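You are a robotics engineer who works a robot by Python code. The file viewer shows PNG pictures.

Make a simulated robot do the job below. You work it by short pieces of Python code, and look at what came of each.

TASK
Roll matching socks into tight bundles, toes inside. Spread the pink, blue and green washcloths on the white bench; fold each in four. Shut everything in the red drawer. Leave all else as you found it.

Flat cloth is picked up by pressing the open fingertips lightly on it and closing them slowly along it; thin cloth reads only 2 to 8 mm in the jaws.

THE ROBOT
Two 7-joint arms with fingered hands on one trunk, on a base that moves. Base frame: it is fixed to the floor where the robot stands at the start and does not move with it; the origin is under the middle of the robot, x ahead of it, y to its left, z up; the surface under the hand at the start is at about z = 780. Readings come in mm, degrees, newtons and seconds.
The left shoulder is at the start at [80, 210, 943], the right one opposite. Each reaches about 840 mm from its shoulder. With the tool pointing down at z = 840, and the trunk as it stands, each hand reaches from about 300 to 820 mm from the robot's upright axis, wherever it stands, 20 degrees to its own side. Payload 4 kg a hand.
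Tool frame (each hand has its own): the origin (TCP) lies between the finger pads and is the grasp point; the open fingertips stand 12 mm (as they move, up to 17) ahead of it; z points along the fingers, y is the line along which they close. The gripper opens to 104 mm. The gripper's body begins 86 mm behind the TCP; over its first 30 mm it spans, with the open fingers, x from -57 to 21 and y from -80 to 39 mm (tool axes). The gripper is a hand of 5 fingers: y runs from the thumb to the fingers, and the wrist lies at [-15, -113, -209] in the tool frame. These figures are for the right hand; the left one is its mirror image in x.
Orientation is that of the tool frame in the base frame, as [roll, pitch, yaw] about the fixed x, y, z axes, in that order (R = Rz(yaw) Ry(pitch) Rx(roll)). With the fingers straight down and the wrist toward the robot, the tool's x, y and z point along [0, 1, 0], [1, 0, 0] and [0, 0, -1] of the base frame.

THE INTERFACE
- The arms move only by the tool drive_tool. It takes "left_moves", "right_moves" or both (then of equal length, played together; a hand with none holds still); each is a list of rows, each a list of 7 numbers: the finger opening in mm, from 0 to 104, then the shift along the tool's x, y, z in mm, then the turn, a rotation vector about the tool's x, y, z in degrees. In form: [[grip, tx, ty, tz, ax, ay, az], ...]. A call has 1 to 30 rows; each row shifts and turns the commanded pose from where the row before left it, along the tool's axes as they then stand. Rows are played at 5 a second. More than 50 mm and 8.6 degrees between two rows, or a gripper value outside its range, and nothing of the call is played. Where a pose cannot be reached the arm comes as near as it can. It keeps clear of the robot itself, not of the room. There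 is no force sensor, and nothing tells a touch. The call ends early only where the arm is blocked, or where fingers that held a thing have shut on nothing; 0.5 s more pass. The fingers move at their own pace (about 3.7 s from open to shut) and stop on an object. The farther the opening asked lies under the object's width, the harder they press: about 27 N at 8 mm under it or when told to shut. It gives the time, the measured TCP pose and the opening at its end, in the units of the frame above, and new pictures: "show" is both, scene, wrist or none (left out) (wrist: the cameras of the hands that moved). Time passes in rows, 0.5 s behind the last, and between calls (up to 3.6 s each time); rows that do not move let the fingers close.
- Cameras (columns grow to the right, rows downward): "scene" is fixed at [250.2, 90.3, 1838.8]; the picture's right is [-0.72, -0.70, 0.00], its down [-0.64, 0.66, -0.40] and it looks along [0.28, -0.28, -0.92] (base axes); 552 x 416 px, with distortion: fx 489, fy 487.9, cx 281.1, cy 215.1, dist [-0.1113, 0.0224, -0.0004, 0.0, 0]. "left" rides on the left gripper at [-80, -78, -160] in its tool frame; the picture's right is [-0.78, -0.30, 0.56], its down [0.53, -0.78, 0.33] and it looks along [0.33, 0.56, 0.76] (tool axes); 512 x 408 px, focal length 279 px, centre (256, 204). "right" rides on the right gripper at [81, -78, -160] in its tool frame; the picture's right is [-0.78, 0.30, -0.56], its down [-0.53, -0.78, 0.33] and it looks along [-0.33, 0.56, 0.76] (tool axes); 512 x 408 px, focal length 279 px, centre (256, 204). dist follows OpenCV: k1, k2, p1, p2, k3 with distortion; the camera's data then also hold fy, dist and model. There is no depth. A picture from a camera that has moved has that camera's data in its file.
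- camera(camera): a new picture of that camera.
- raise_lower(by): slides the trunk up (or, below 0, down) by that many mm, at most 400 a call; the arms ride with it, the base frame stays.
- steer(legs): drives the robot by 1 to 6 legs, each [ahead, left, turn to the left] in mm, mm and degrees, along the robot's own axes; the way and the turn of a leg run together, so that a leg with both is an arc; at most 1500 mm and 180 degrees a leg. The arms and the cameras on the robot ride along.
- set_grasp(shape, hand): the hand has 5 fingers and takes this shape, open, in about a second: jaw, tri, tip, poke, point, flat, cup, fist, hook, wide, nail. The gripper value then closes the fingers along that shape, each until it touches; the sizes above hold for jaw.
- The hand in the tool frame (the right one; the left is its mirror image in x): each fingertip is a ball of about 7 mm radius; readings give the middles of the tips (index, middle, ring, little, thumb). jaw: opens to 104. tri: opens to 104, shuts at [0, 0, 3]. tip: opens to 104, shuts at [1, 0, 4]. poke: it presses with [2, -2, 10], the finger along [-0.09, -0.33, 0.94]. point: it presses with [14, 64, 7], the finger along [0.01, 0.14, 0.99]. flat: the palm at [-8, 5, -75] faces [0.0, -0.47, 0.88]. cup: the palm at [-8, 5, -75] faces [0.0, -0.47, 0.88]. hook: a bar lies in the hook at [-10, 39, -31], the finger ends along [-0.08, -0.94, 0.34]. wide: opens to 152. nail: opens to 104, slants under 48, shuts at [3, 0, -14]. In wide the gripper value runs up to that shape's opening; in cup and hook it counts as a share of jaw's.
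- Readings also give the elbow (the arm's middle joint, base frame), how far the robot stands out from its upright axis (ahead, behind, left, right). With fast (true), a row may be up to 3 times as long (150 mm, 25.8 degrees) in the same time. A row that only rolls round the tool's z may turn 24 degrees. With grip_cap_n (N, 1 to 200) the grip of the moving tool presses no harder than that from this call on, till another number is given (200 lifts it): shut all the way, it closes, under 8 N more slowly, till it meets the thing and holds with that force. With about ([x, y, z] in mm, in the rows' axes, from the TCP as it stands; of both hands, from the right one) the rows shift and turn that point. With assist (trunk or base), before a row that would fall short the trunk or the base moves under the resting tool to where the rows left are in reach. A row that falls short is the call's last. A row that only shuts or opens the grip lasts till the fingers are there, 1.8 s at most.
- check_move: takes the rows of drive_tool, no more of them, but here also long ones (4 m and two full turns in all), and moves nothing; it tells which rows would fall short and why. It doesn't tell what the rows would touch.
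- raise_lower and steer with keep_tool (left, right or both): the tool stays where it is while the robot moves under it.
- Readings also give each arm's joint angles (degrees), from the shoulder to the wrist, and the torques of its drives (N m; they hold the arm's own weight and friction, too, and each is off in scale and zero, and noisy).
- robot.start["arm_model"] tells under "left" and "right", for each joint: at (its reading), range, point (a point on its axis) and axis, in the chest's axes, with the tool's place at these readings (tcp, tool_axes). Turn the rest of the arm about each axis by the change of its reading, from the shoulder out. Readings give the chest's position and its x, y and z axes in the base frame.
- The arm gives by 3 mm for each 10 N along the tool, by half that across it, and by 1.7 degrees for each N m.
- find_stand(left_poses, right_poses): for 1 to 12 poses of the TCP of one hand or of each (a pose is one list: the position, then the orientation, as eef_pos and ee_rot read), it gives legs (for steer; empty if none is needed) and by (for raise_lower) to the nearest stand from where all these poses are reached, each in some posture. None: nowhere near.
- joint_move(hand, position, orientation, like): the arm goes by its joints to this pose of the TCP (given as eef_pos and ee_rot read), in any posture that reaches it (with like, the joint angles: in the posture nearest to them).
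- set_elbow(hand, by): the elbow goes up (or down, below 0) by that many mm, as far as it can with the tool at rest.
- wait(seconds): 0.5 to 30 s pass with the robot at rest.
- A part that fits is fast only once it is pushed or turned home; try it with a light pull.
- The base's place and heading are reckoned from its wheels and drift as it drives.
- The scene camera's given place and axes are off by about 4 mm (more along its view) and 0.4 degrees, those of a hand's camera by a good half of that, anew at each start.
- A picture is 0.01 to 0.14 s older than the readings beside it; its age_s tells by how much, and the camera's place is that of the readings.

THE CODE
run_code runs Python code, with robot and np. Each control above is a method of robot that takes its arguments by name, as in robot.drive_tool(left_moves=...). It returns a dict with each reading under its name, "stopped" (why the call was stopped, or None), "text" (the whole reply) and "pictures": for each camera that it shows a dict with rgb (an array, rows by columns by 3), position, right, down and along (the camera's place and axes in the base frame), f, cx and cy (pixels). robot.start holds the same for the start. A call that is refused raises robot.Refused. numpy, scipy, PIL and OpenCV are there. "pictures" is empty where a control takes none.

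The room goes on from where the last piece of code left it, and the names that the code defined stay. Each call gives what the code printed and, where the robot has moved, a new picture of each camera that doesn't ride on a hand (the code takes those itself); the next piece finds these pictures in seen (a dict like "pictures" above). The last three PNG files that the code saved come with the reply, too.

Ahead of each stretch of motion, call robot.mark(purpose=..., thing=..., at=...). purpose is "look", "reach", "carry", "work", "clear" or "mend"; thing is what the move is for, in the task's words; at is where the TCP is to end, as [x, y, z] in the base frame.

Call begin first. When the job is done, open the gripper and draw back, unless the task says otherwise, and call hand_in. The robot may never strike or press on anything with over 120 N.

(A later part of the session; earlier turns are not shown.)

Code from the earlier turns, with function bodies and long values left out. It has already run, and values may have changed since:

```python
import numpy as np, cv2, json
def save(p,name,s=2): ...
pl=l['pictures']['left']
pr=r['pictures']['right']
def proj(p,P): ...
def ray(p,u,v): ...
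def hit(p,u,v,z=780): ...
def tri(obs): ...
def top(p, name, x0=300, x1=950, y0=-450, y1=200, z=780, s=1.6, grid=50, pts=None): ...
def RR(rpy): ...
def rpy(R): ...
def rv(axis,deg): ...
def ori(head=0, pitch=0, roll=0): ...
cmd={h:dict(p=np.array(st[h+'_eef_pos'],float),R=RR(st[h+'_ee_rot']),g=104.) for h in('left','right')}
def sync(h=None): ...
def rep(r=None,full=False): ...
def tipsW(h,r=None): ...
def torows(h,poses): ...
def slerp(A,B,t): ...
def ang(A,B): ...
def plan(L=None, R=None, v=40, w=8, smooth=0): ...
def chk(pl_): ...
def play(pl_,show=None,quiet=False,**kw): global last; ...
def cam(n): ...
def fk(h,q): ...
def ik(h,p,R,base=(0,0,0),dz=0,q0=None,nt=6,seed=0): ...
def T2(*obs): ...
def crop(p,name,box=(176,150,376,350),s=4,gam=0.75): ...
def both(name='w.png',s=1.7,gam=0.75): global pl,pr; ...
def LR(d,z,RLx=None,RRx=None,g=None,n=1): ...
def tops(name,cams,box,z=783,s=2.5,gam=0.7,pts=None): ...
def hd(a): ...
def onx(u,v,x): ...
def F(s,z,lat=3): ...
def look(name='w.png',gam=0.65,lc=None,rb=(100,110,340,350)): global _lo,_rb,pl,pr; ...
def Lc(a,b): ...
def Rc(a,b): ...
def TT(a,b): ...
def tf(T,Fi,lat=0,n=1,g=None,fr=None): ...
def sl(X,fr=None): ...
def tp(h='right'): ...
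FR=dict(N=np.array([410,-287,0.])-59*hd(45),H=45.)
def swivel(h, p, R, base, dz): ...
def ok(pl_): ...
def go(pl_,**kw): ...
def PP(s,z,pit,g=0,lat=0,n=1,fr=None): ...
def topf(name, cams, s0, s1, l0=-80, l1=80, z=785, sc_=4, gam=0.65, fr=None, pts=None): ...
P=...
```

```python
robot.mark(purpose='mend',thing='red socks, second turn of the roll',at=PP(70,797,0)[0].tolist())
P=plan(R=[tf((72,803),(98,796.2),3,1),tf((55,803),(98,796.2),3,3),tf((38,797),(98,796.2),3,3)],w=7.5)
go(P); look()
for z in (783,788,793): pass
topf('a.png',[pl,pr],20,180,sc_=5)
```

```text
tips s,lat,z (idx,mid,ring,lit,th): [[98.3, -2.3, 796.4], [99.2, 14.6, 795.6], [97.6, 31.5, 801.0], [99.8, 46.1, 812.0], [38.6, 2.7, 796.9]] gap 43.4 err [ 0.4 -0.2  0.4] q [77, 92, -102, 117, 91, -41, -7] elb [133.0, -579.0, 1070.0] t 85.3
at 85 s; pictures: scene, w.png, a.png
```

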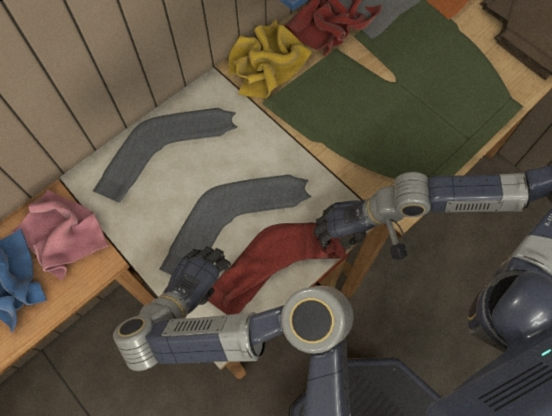

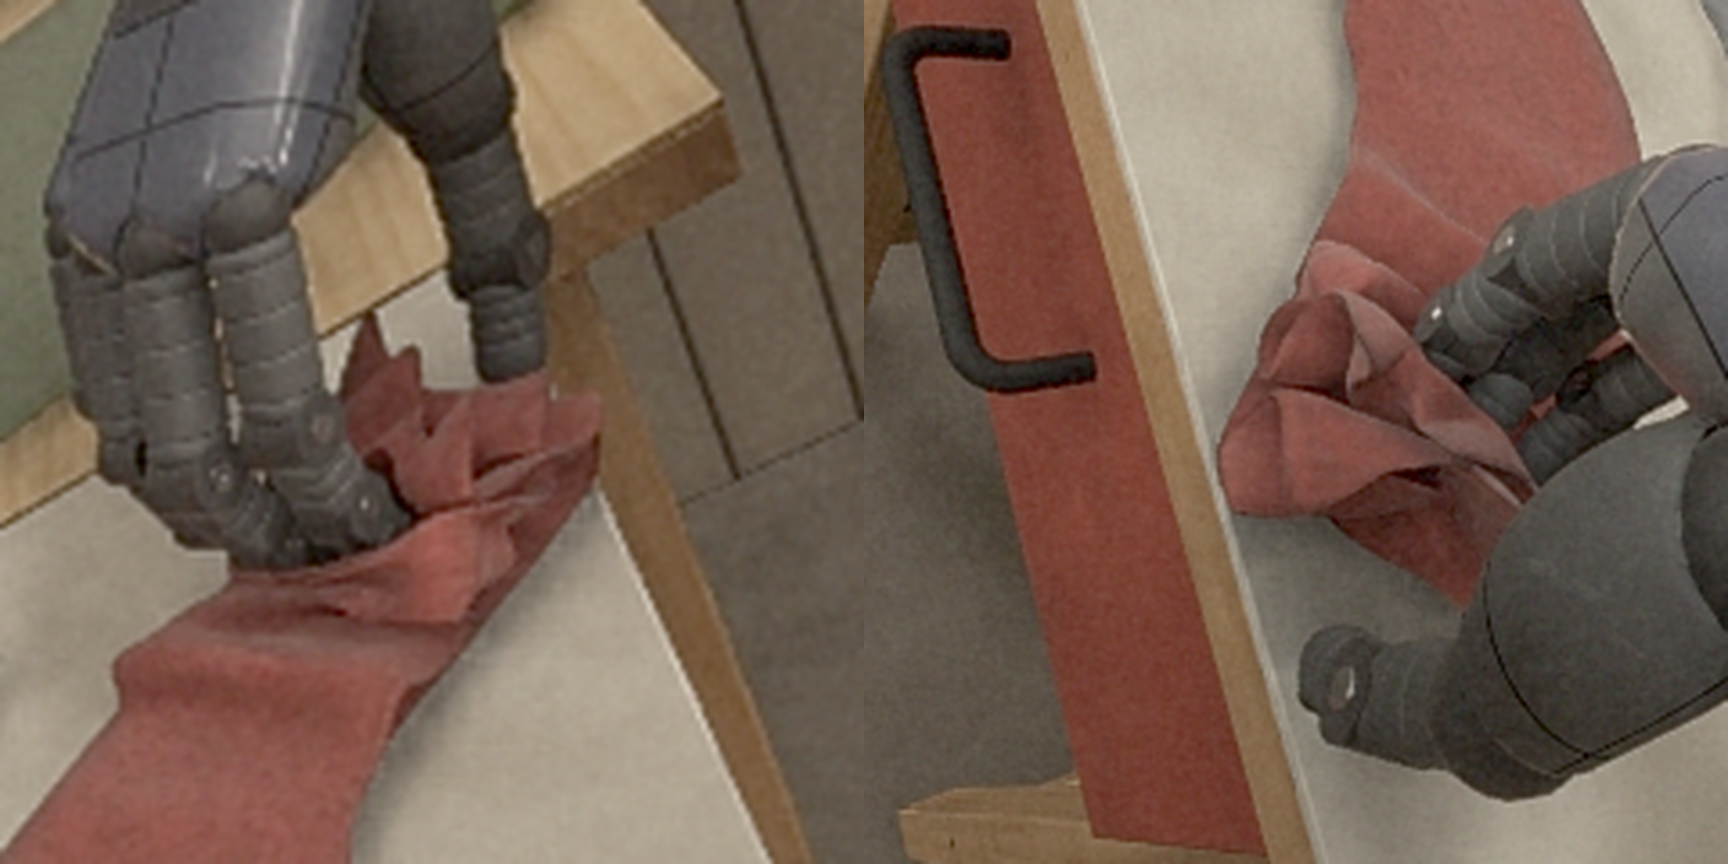

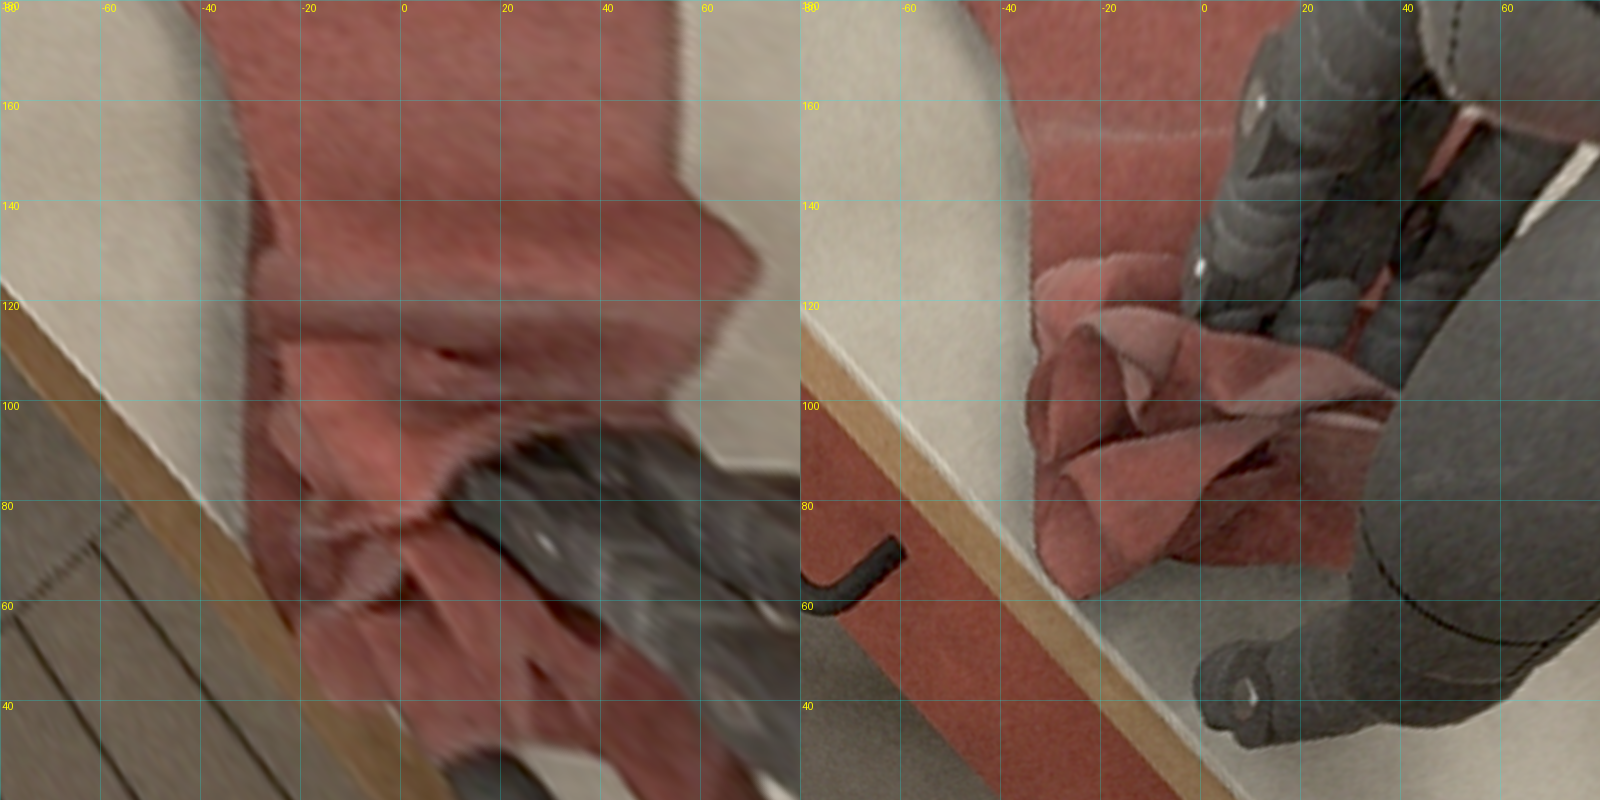

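```python
robot.mark(purpose='work',thing='red socks, second turn of the roll',at=PP(82,797,0)[0].tolist())
P=plan(R=[tf((48,785.7),(98,796.6),4,2),tf((58,785.7),(98,796.6),4,2),tf((66,785.7),(98,796.6),4,2)],w=7.5)
go(P); rep(full=True); look()
```

```text
tips s,lat,z (idx,mid,ring,lit,th): [[94.8, 0.1, 796.9], [93.9, 15.6, 798.3], [93.9, 32.6, 799.0], [91.6, 47.1, 811.4], [76.7, 4.4, 793.7]] gap 17.2 err [ 0.4 -0.6  0.4] q [92, 74, -106, 117, 97, -30, -35] elb [54.0, -570.0, 976.0] t 87.2
t 87.2 stopped None base [7.0, -72.0, 0.1] chest [8.3, -73.3, 1054.5]
  left [528.7 -20.7 883.9] err [ 0.4 -0.3 -0.3] aerr [-0.1  0.2 -0.1] gap 42.7 q [-37, 104, 109, 87, -55, -104, -122] elb [305.0, -52.0, 1133.0]
    tips [[-6.5, 27.3, 4.3], [10.7, 28.2, 3.7], [27.5, 28.0, -0.2], [42.5, 29.6, -12.4], [0.0, -29.2, 3.7]] tau [-0.77, 14.11, -4.21, -0.87, 0.95, -0.65, -0.06]
  right [ 428.6 -275.   794.6] err [ 0.4 -0.6  0.4] aerr [-0.1 -0.  -0.1] gap 17.2 q [92, 74, -106, 117, 97, -30, -35] elb [54.0, -570.0, 976.0]
    tips [[4.6, 14.0, 2.9], [-10.9, 13.7, 1.3], [-27.9, 14.0, 0.7], [-42.4, 16.3, -11.6], [0.3, -4.0, -0.6]] tau [0.49, 6.86, 5.4, 2.24, 0.39, 0.62, 0.05]
at 87 s; pictures: scene, w.png
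```

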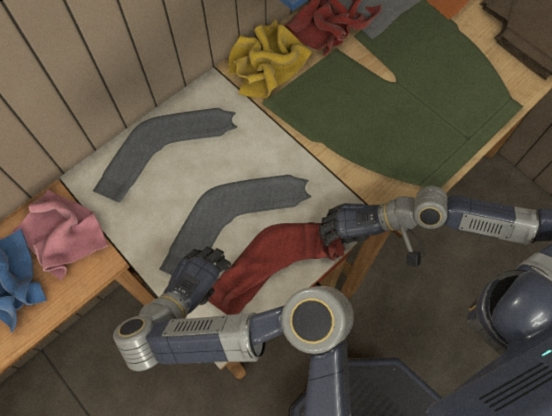

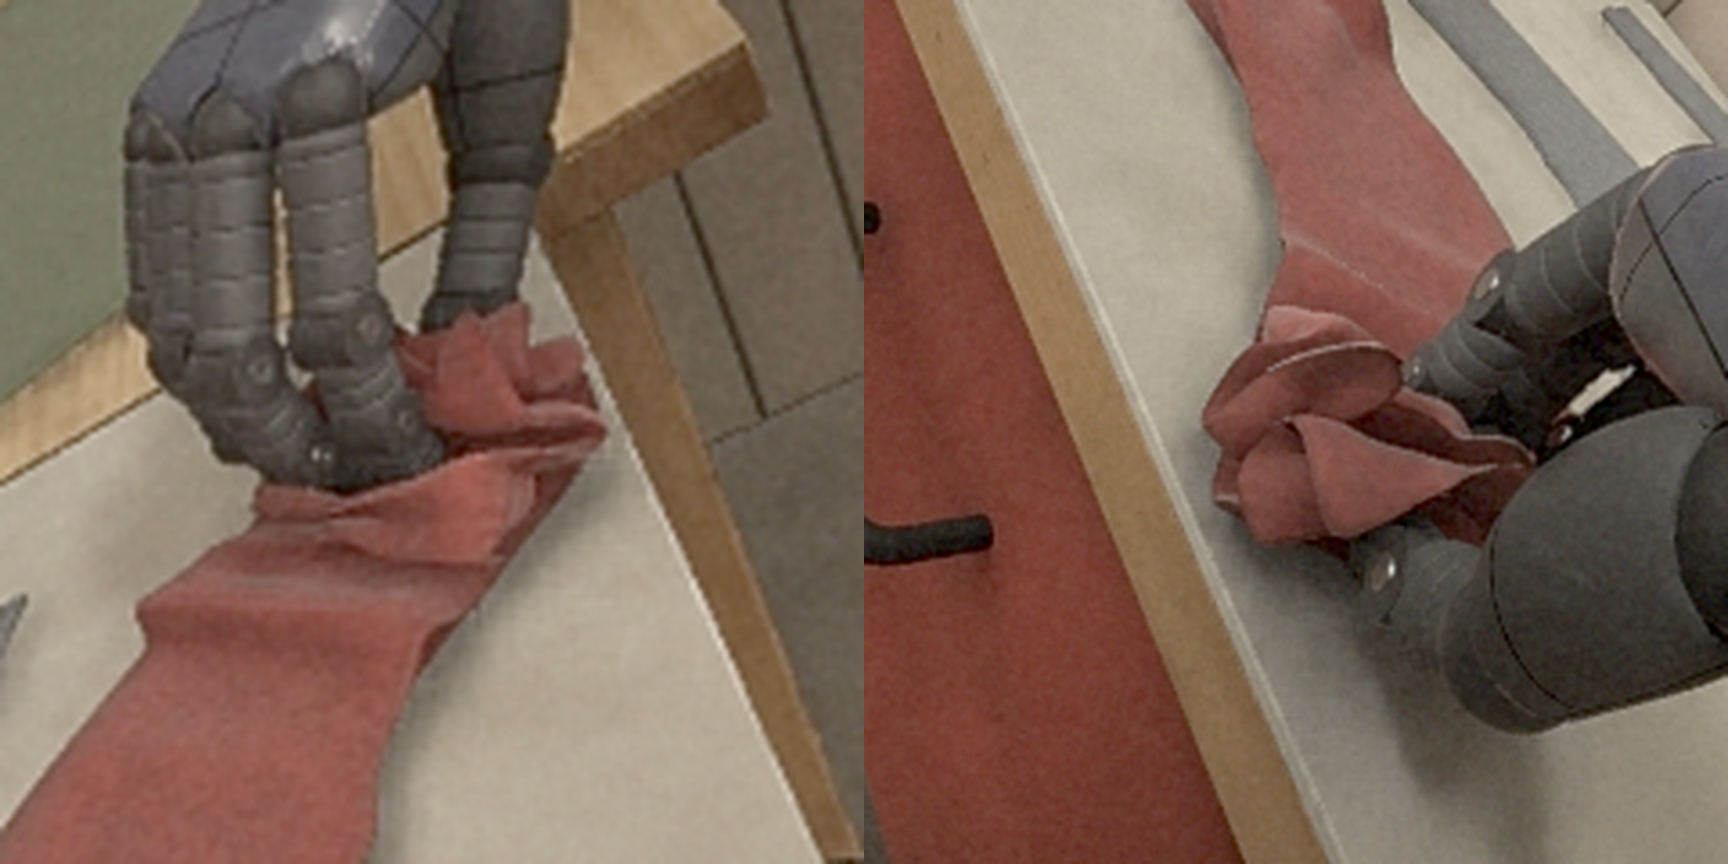

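```python
print(sl(cmd['right']['p']))
P=plan(R=[(None,None,0,3),PP(81,801,12,lat=4),PP(83,808,0,lat=4),PP(91,813,-14,lat=4),PP(101,815,-28,lat=4),PP(110,812,-40,lat=4),PP(116,808,-50,lat=4)],w=7)
go(P); look()
```

```text
[ 80.8   4.  794.2]
  tips s,lat,z (idx,mid,ring,lit,th): [[118.8, -1.6, 798.8], [118.9, 16.1, 800.7], [116.9, 31.9, 805.7], [128.4, 45.8, 812.9], [110.7, 4.0, 812.4]] gap 0.2 err [0.3 0.4 0.1] q [26, 98, -105, 77, 102, -90, 4] elb [344.0, -430.0, 1100.0] t 91.9
at 92 s; pictures: scene, w.png
```

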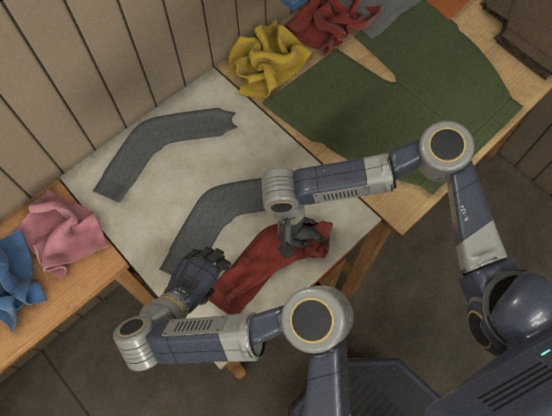

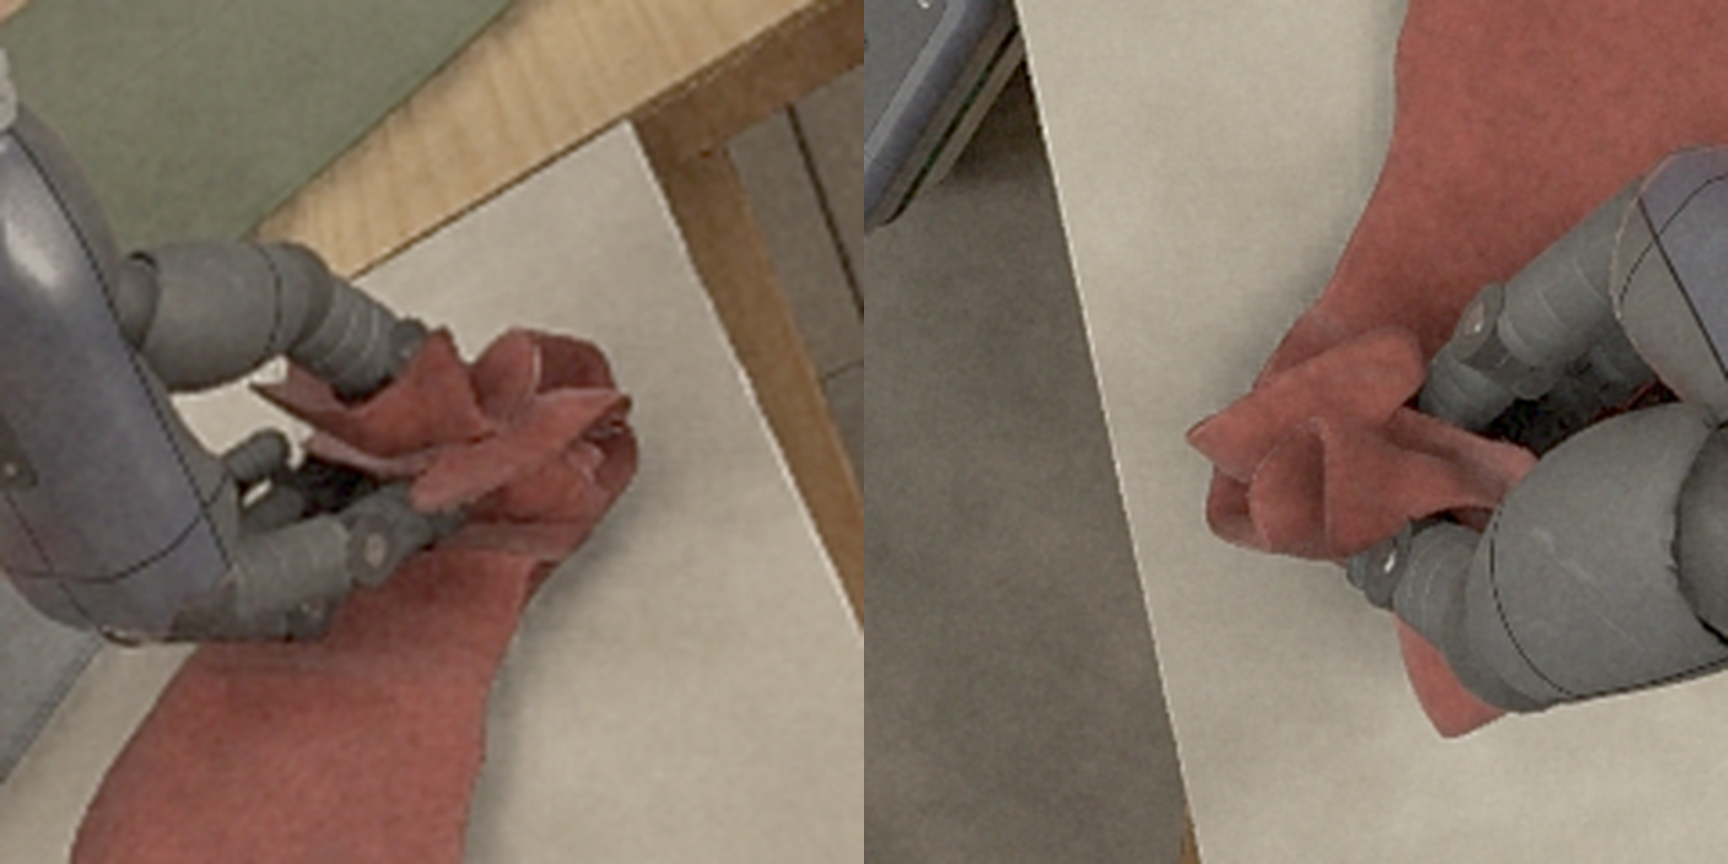

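```python
print('near rear bottom',TT((637,455),(1210,490)))
print('lower near tip',TT((440,328),(1345,555)))
print('upper shoulder',TT((630,400),(1187,437)))
for z in (783,790,800): print(z,[np.round(sl(hit(pr,*Rc(*b),z))) for b in [(1210,520),(1270,552),(1398,620),(1410,680),(1448,737),(1500,718)]])
sc=cam('scene')
topf('a.png',[pl,pr,sc],40,240,sc_=3.6)
crop(sc,'b.png',(260,190,360,280),10,0.6)
```

```text
near rear bottom (array([ 417.2, -248.5,  781.3]), array([ 91.3, -22.1, 781.3]), [[2.2, -2.1], [3.9, -2.0]])
lower near tip (array([ 441.8, -230. ,  842.1]), array([121.8, -17.8, 842.1]), [[-0.3, 0.3], [-0.7, 0.3]])
upper shoulder (array([ 417.2, -221.9,  810.5]), array([110.1, -41. , 810.5]), [[-0.2, 0.2], [-0.4, 0.2]])
783 [array([ 83., -20., 783.]), array([ 83.,  -5., 783.]), array([ 84.,  30., 783.]), array([ 72.,  43., 783.]), array([ 63.,  62., 783.]), array([ 75.,  69., 783.])]
790 [array([ 87., -22., 790.]), array([ 87.,  -7., 790.]), array([ 88.,  26., 790.]), array([ 76.,  38., 790.]), array([ 68.,  57., 790.]), array([ 79.,  64., 790.])]
800 [array([ 93., -25., 800.]), array([ 93., -11., 800.]), array([ 94.,  20., 800.]), array([ 83.,  32., 800.]), array([ 75.,  49., 800.]), array([ 85.,  56., 800.])]
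at 92 s; pictures: a.png, b.png
```

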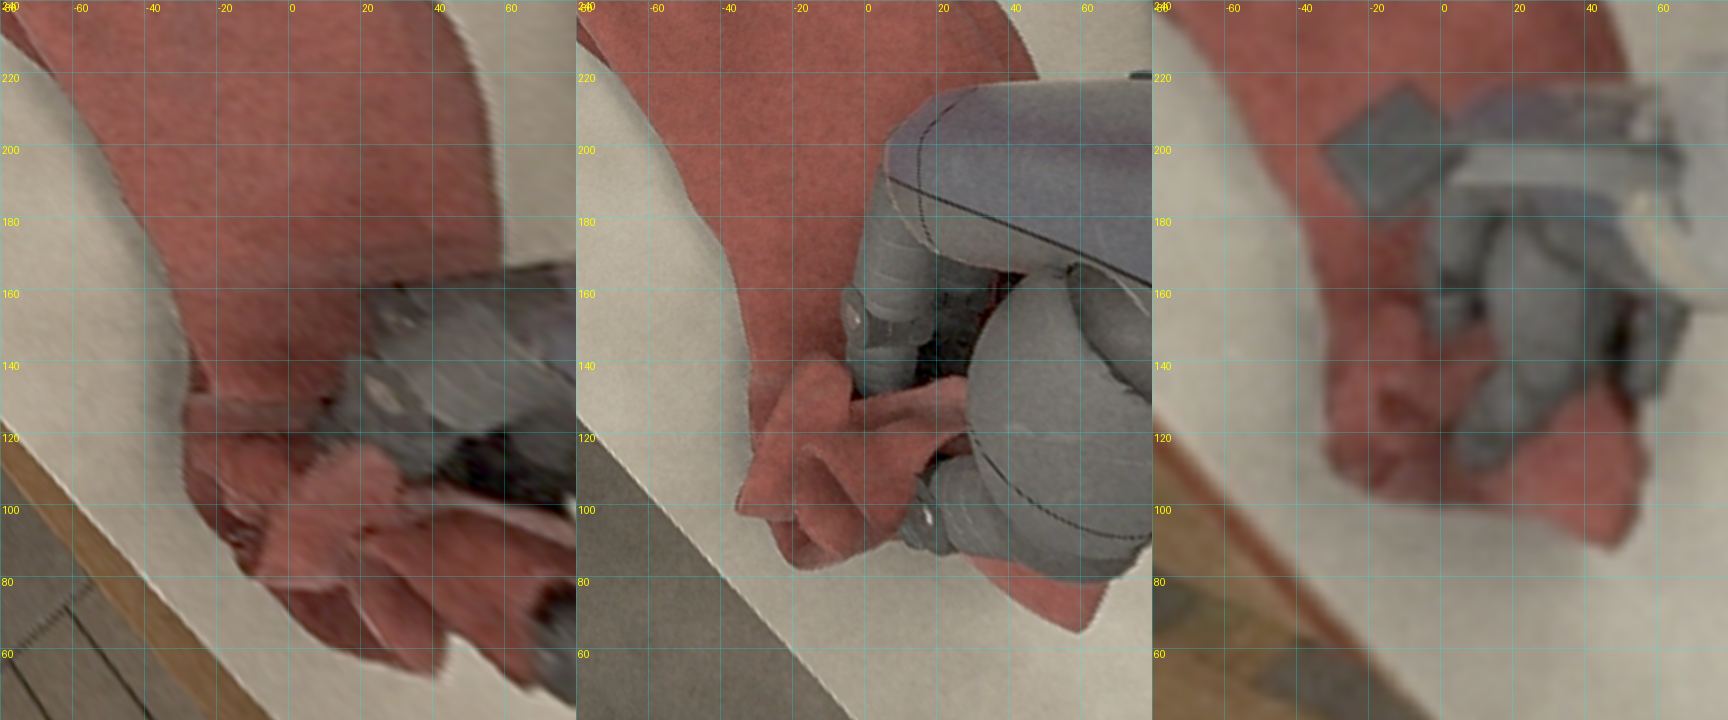

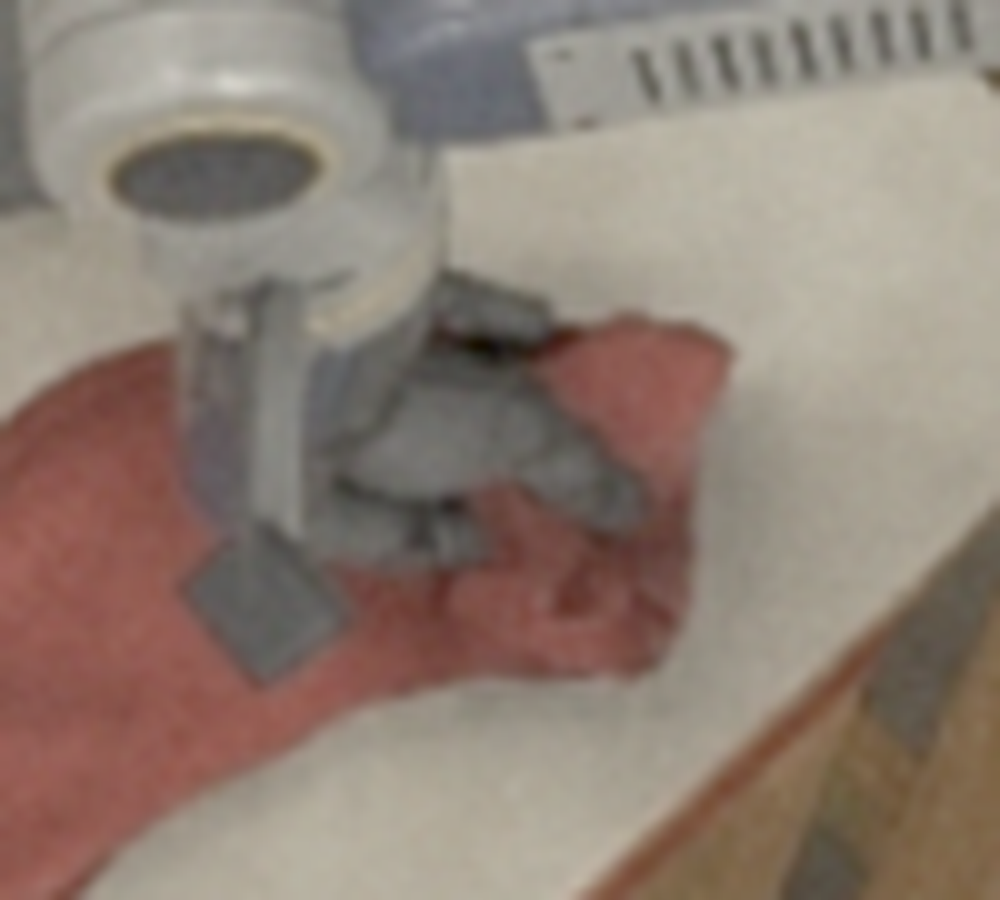

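```python
P=plan(R=[tf((110,811),(126,797),5,2),tf((110,805),(140,797),5,3),tf((110,800),(154,800),5,3),tf((110,799),(156,818),5,2)],w=7.5)
go(P); look(); topf('a.png',[pl,pr],50,210,sc_=5)
```

```text
tips s,lat,z (idx,mid,ring,lit,th): [[155.3, -0.6, 817.8], [155.2, 16.2, 818.5], [154.7, 34.0, 821.5], [152.0, 48.5, 833.2], [110.6, 5.3, 798.5]] gap 34.4 err [ 0.7 -0.   0.1] q [82, 72, -102, 115, 88, -28, -23] elb [104.0, -569.0, 964.0] t 95.3
at 95 s; pictures: scene, w.png, a.png
```

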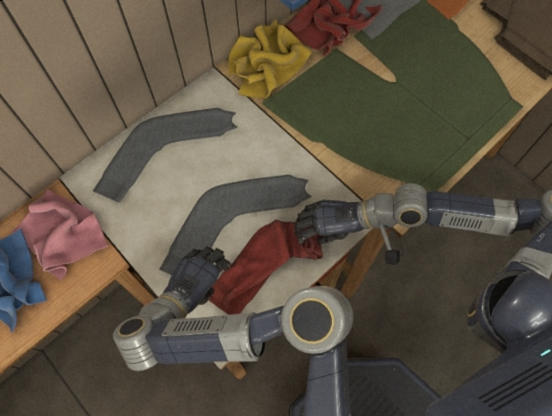

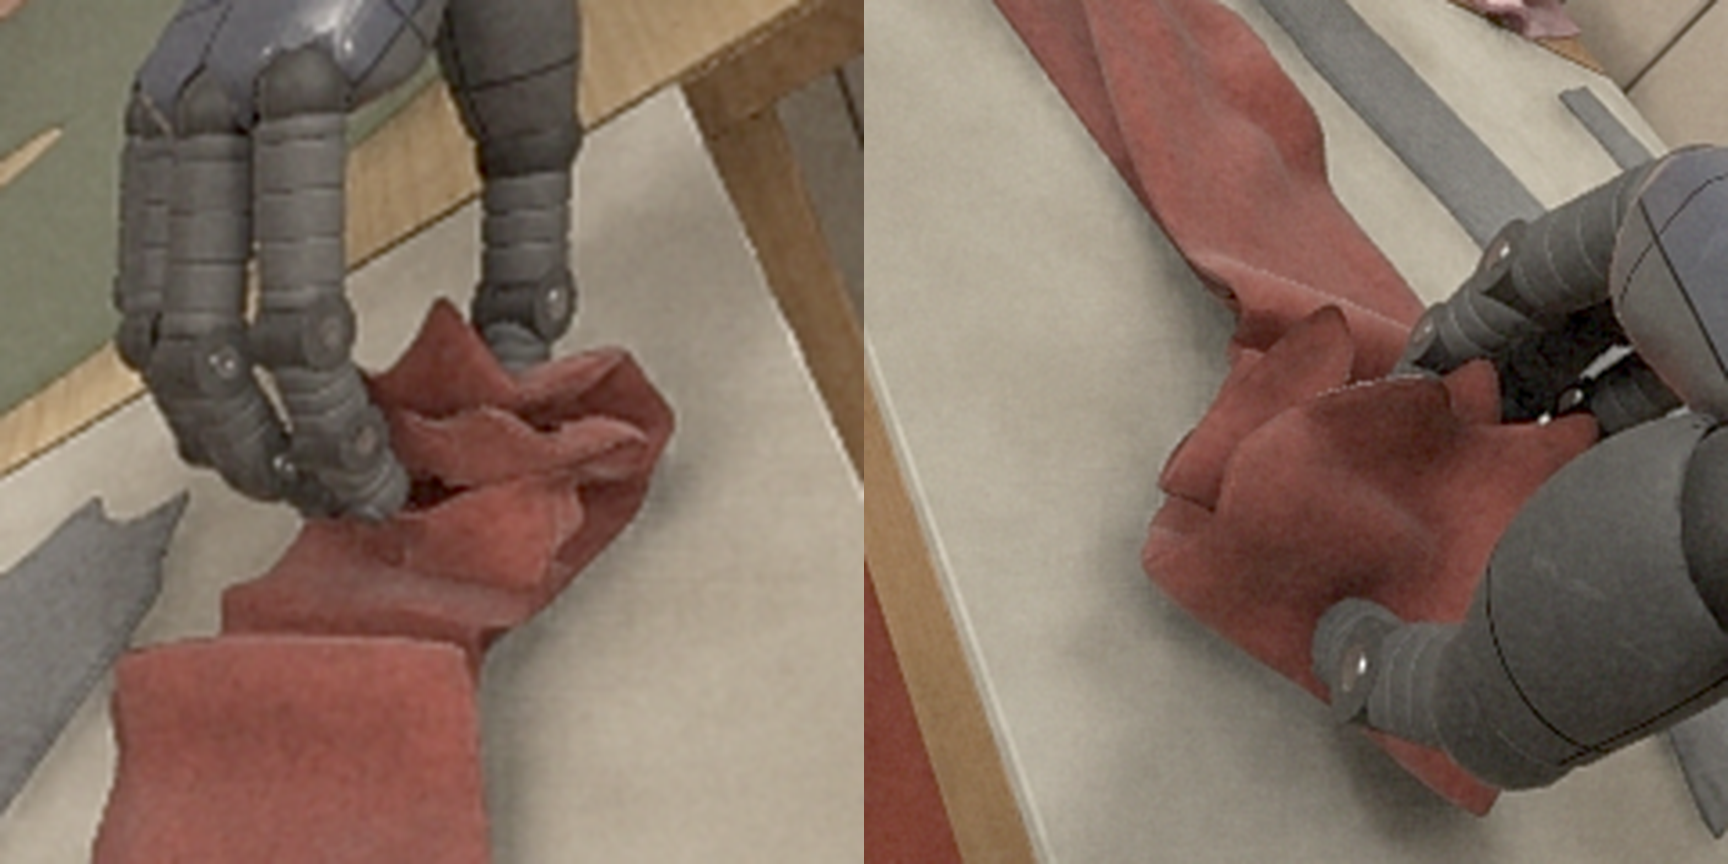

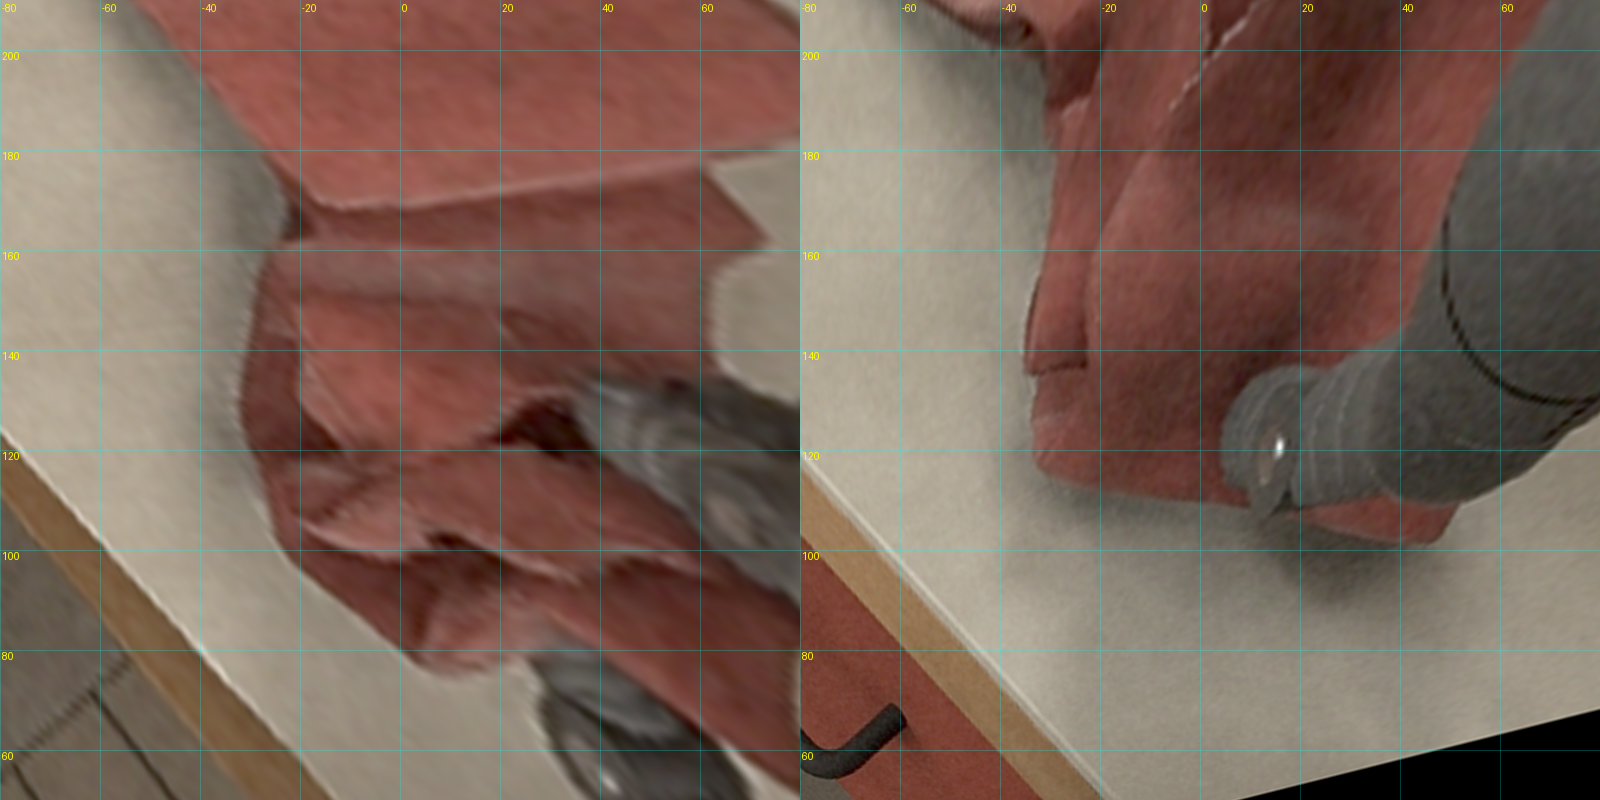

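```python
FR0=FR
pin=FR['N']+137*hd(45)+6*hd(-45)
P1=plan(R=[tf((110,799),(152,836),5,2),tf((109,799),(139,830),5,2),tf((108,799),(137,812),6,2),tf((106,798),(137,794.5),6,3)],w=7.5)
robot.mark(purpose='work',thing='red socks, fold drawn to the bench edge',at=[390,-285,798])
go(P1); look()
```

```text
tips s,lat,z (idx,mid,ring,lit,th): [[135.1, 0.5, 795.0], [137.1, 17.7, 794.8], [136.6, 34.4, 798.5], [139.7, 49.9, 811.0], [106.7, 6.8, 798.2]] gap 13.4 err [ 0.4 -0.4  0.4] q [62, 93, -100, 109, 88, -46, 2] elb [209.0, -556.0, 1072.1] t 98.6
at 99 s; pictures: scene, w.png
```

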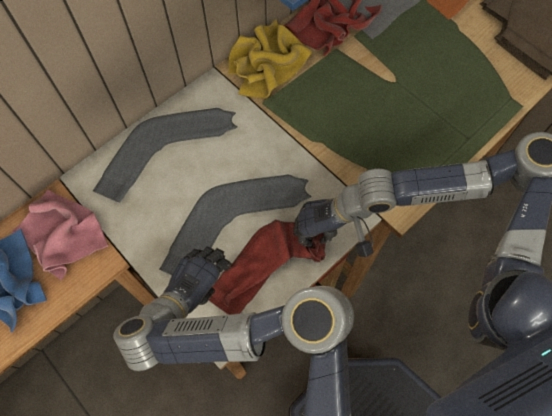

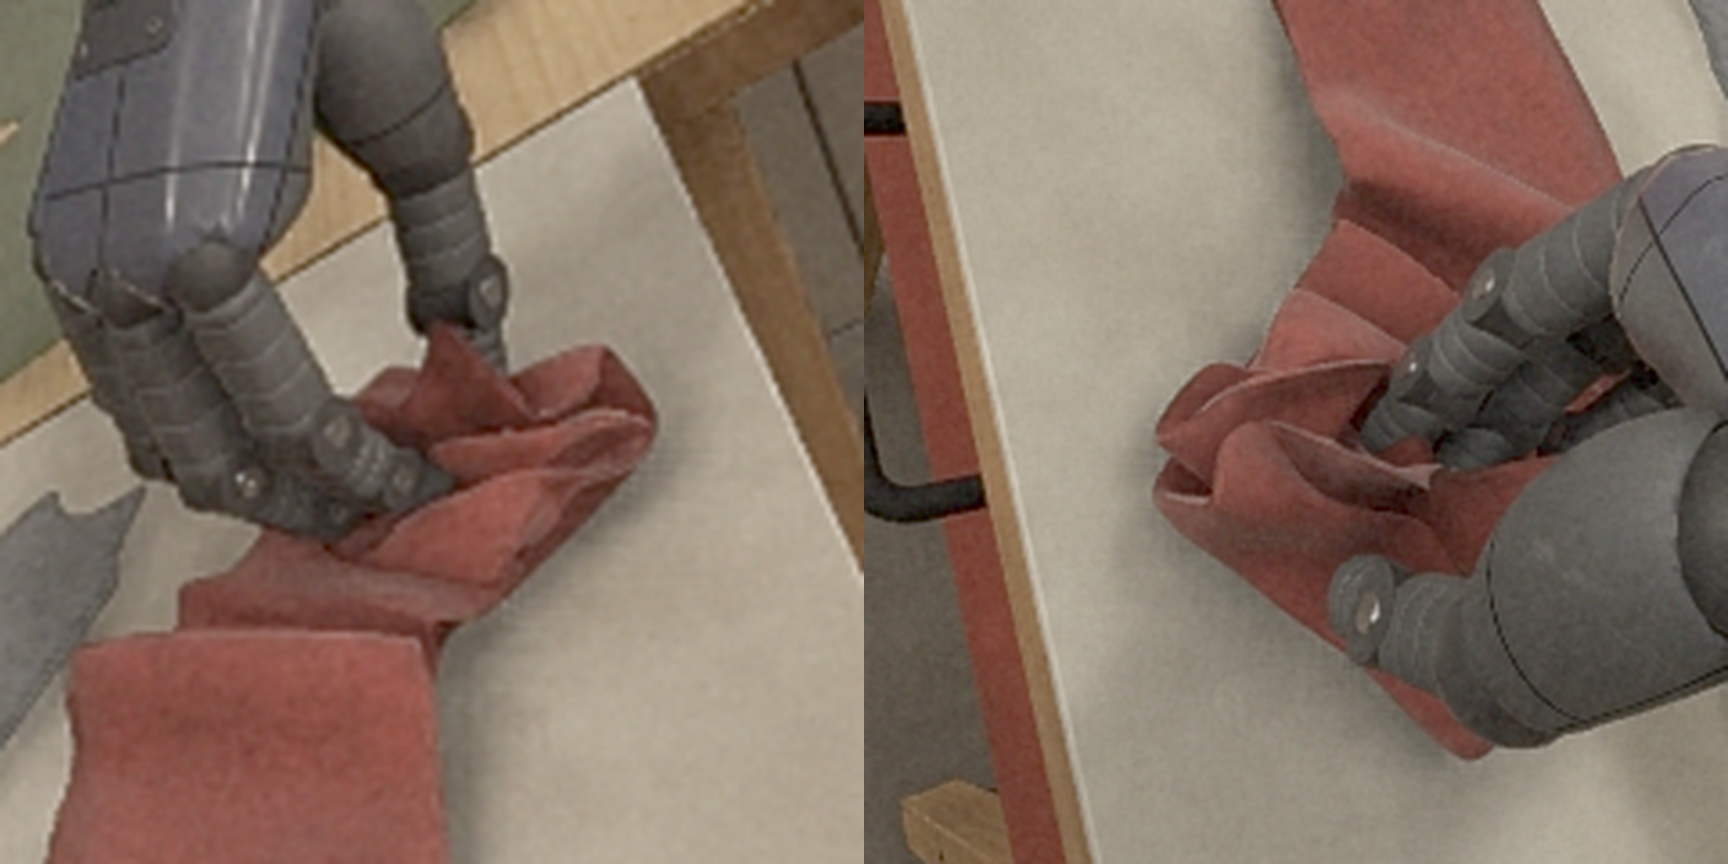

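```python
def mkfr(H,s,lat,xy): return dict(H=float(H),N=np.array([xy[0],xy[1],0.])-s*hd(H)-lat*hd(H-90))
FR=mkfr(38,137,6,(404,-270))
P=plan(R=[tf((106,798),(137,793.5),6,1,fr=FR0),tf((106,799),(137,793.5),6,6),tf((90,800),(137,793.5),6,3),tf((76,785),(137,793.5),6,4)],w=7)
go(P); look(); topf('a.png',[pl,pr],50,250,sc_=4)
```

```text
tips s,lat,z (idx,mid,ring,lit,th): [[137.9, 0.4, 792.9], [136.4, 17.8, 793.9], [136.5, 34.6, 796.3], [137.0, 49.4, 809.6], [76.2, 7.3, 785.6]] gap 46.2 err [ 0.6 -0.3  0.3] q [93, 88, -110, 128, 78, -30, -3] elb [51.0, -581.0, 1050.0] t 102.9
at 103 s; pictures: scene, w.png, a.png
```

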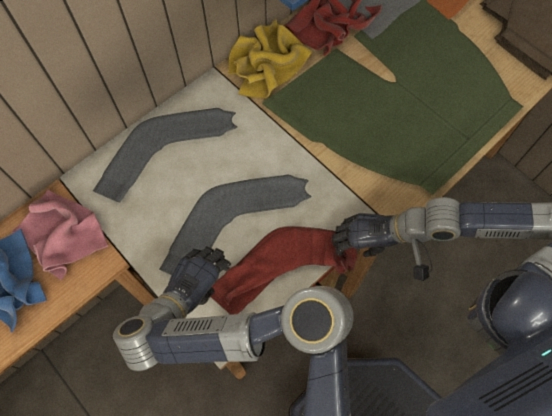

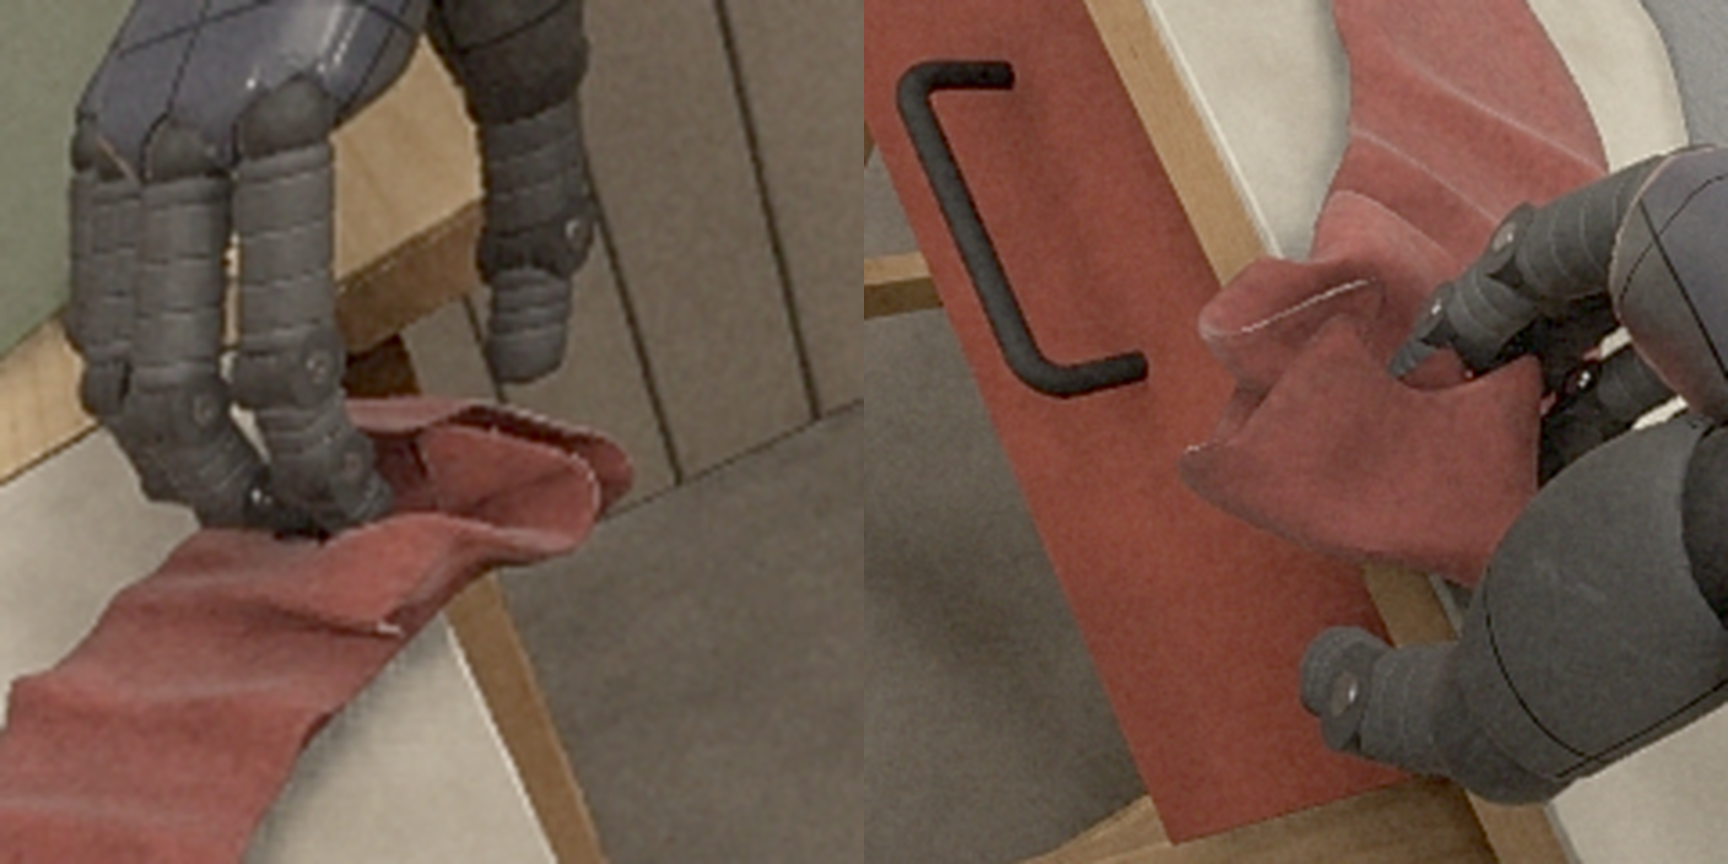

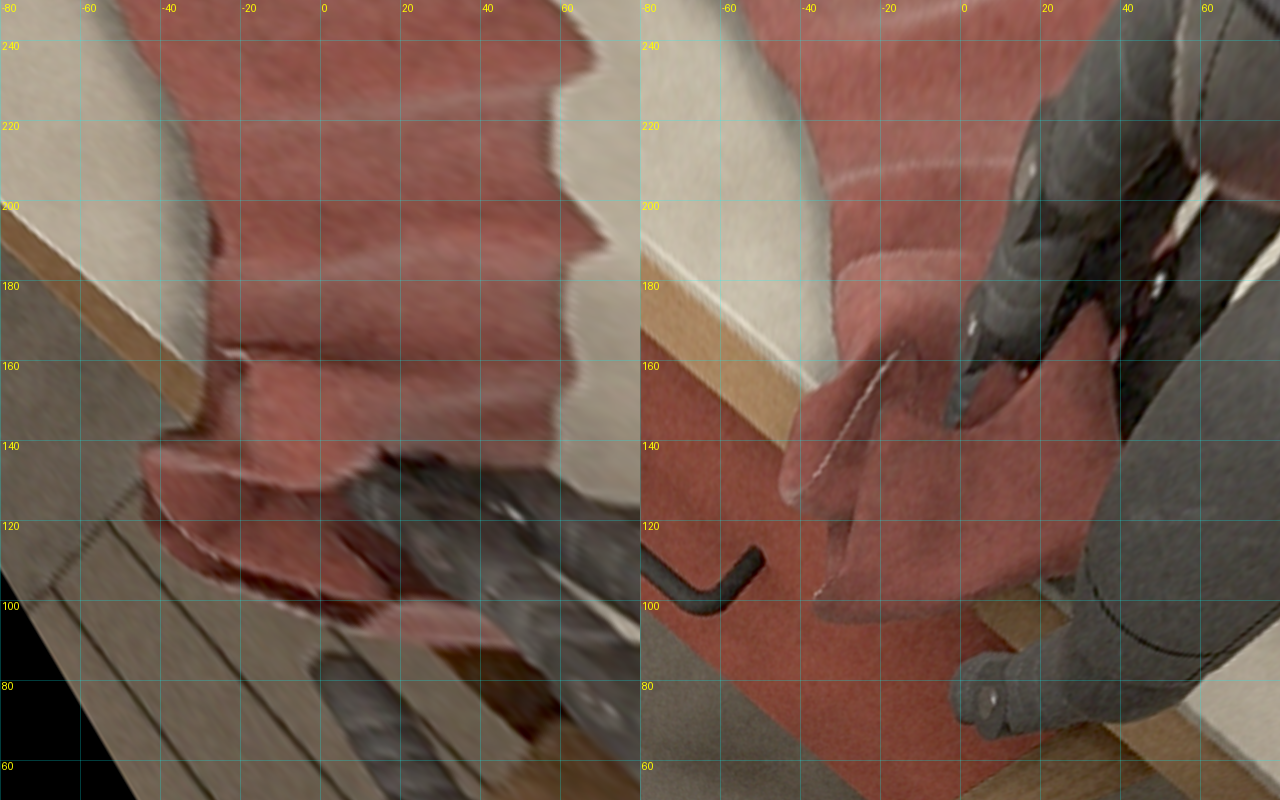

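```python
print('near corner',TT((632,470),(1183,462)))
print('lower near tip',TT((470,412),(1362,315)), TT((400,425),(1362,315)))
for z in (775,785,795,805): print(z,[np.round(sl(hit(pr,*Rc(*b),z))) for b in [(1300,545),(1380,562),(1470,582),(1420,390),(1362,315),(1532,355)]])
for pit in (45,55):
    print(pit,swivel('right',PP(120,787,pit)[0],ori(38,pit),(7,-72,0),110)[:3])
```

```text
near corner (array([ 354.7, -259.2,  775.6]), array([104.8, -32.9, 775.6]), [[1.1, 0.0], [1.6, -0.1]])
lower near tip (array([ 378.3, -252.3,  811. ]), array([127.7, -23.8, 811. ]), [[0.2, 0.0], [0.4, -0.0]]) (array([ 385.6, -253.5,  811. ]), array([132.7, -18.3, 811. ]), [[5.6, 1.1], [8.7, -0.8]])
775 [array([102.,  -6., 775.]), array([107.,  12., 775.]), array([114.,  34., 775.]), array([153.,  10., 775.]), array([162., -10., 775.]), array([186.,  39., 775.])]
785 [array([ 96., -10., 785.]), array([101.,   7., 785.]), array([108.,  28., 785.]), array([144.,   5., 785.]), array([153., -14., 785.]), array([175.,  32., 785.])]
795 [array([ 90., -14., 795.]), array([ 95.,   1., 795.]), array([101.,  21., 795.]), array([135.,  -0., 795.]), array([143., -18., 795.]), array([163.,  25., 795.])]
805 [array([ 84., -18., 805.]), array([ 88.,  -4., 805.]), array([ 94.,  15., 805.]), array([126.,  -5., 805.]), array([133., -22., 805.]), array([152.,  18., 805.])]
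45 [(0, 782, [107, -23, -44, 117, 69, -107, -82]), (0, 782, [107, -23, -44, 117, 69, -107, -82]), (0, 782, [107, -23, -44, 117, 69, -107, -82])]
55 [(0, 786, [107, -24, -39, 111, 78, -109, -88]), (0, 785, [107, -24, -39, 111, 78, -108, -88]), (0, 785, [107, -24, -39, 111, 78, -108, -88])]
at 103 s; pictures: none, as the robot has not moved
```

```python
robot.mark(purpose='work',thing='red socks, second turn of the roll',at=PP(122,797,0)[0].tolist())
P=plan(R=[tf((84,764),(137,793.5),7,2),tf((114,765),(137,793.5),7,4),tf((114,778),(142,804),7,2),tf((114,787),(142,819),7,2),tf((114,789),(133,815),7,2)],w=7)
go(P); look()
```

```text
right hand would fall short: row 5, 6, 7, 8 (row 5: joint 1, 5 at its end (1 is at the shoulder); short by 1.0 mm and 3.0 degrees; another posture of the arm reaches the last pose; with assist the robot looks for a place from which the rows are in reach)
right fingertips at the last pose, as now bent (base frame): [[404.0, -264.0, 827.0], [414.0, -277.0, 827.0], [423.0, -292.0, 828.0], [425.0, -309.0, 838.0], [380.0, -290.0, 776.0]]
Traceback (most recent call last):
  File "code50", line 4, in <module>
    go(P); look()
    ~~^^^
  File "code32", line 10, in go
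    if not ok(pl_): raise RuntimeError('not in reach')
                    ^^^^^^^^^^^^^^^^^^^^^^^^^^^^^^^^^^
RuntimeError: not in reach
at 103 s; pictures: scene
```

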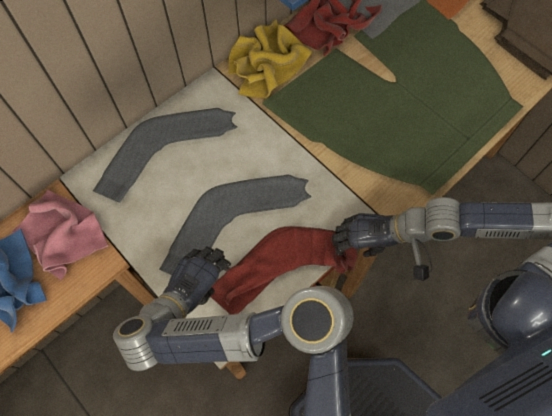

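```python
P=plan(R=[tf((84,764),(137,793.5),7,2),tf((98,765),(137,794),7,2),tf((113,769),(154,802),7,2),tf((114,780),(165,799),7,2),tf((116,794),(165,793),7,2)],w=7)
go(P); look()
```

```text
right hand would fall short: row 6, 12, 13, 14, 15 (row 6: joint 1, 5 at its end (1 is at the shoulder); short by 2.0 mm and 4.0 degrees; another posture of the arm reaches the last pose; with assist the robot looks for a place from which the rows are in reach)
right fingertips at the last pose, as now bent (base frame): [[427.0, -245.0, 793.0], [438.0, -259.0, 793.0], [448.0, -272.0, 796.0], [460.0, -282.0, 809.0], [383.0, -288.0, 794.0]]
Traceback (most recent call last):
  File "code51", line 3, in <module>
    go(P); look()
    ~~^^^
  File "code32", line 10, in go
    if not ok(pl_): raise RuntimeError('not in reach')
                    ^^^^^^^^^^^^^^^^^^^^^^^^^^^^^^^^^^
RuntimeError: not in reach
at 103 s; pictures: scene
```

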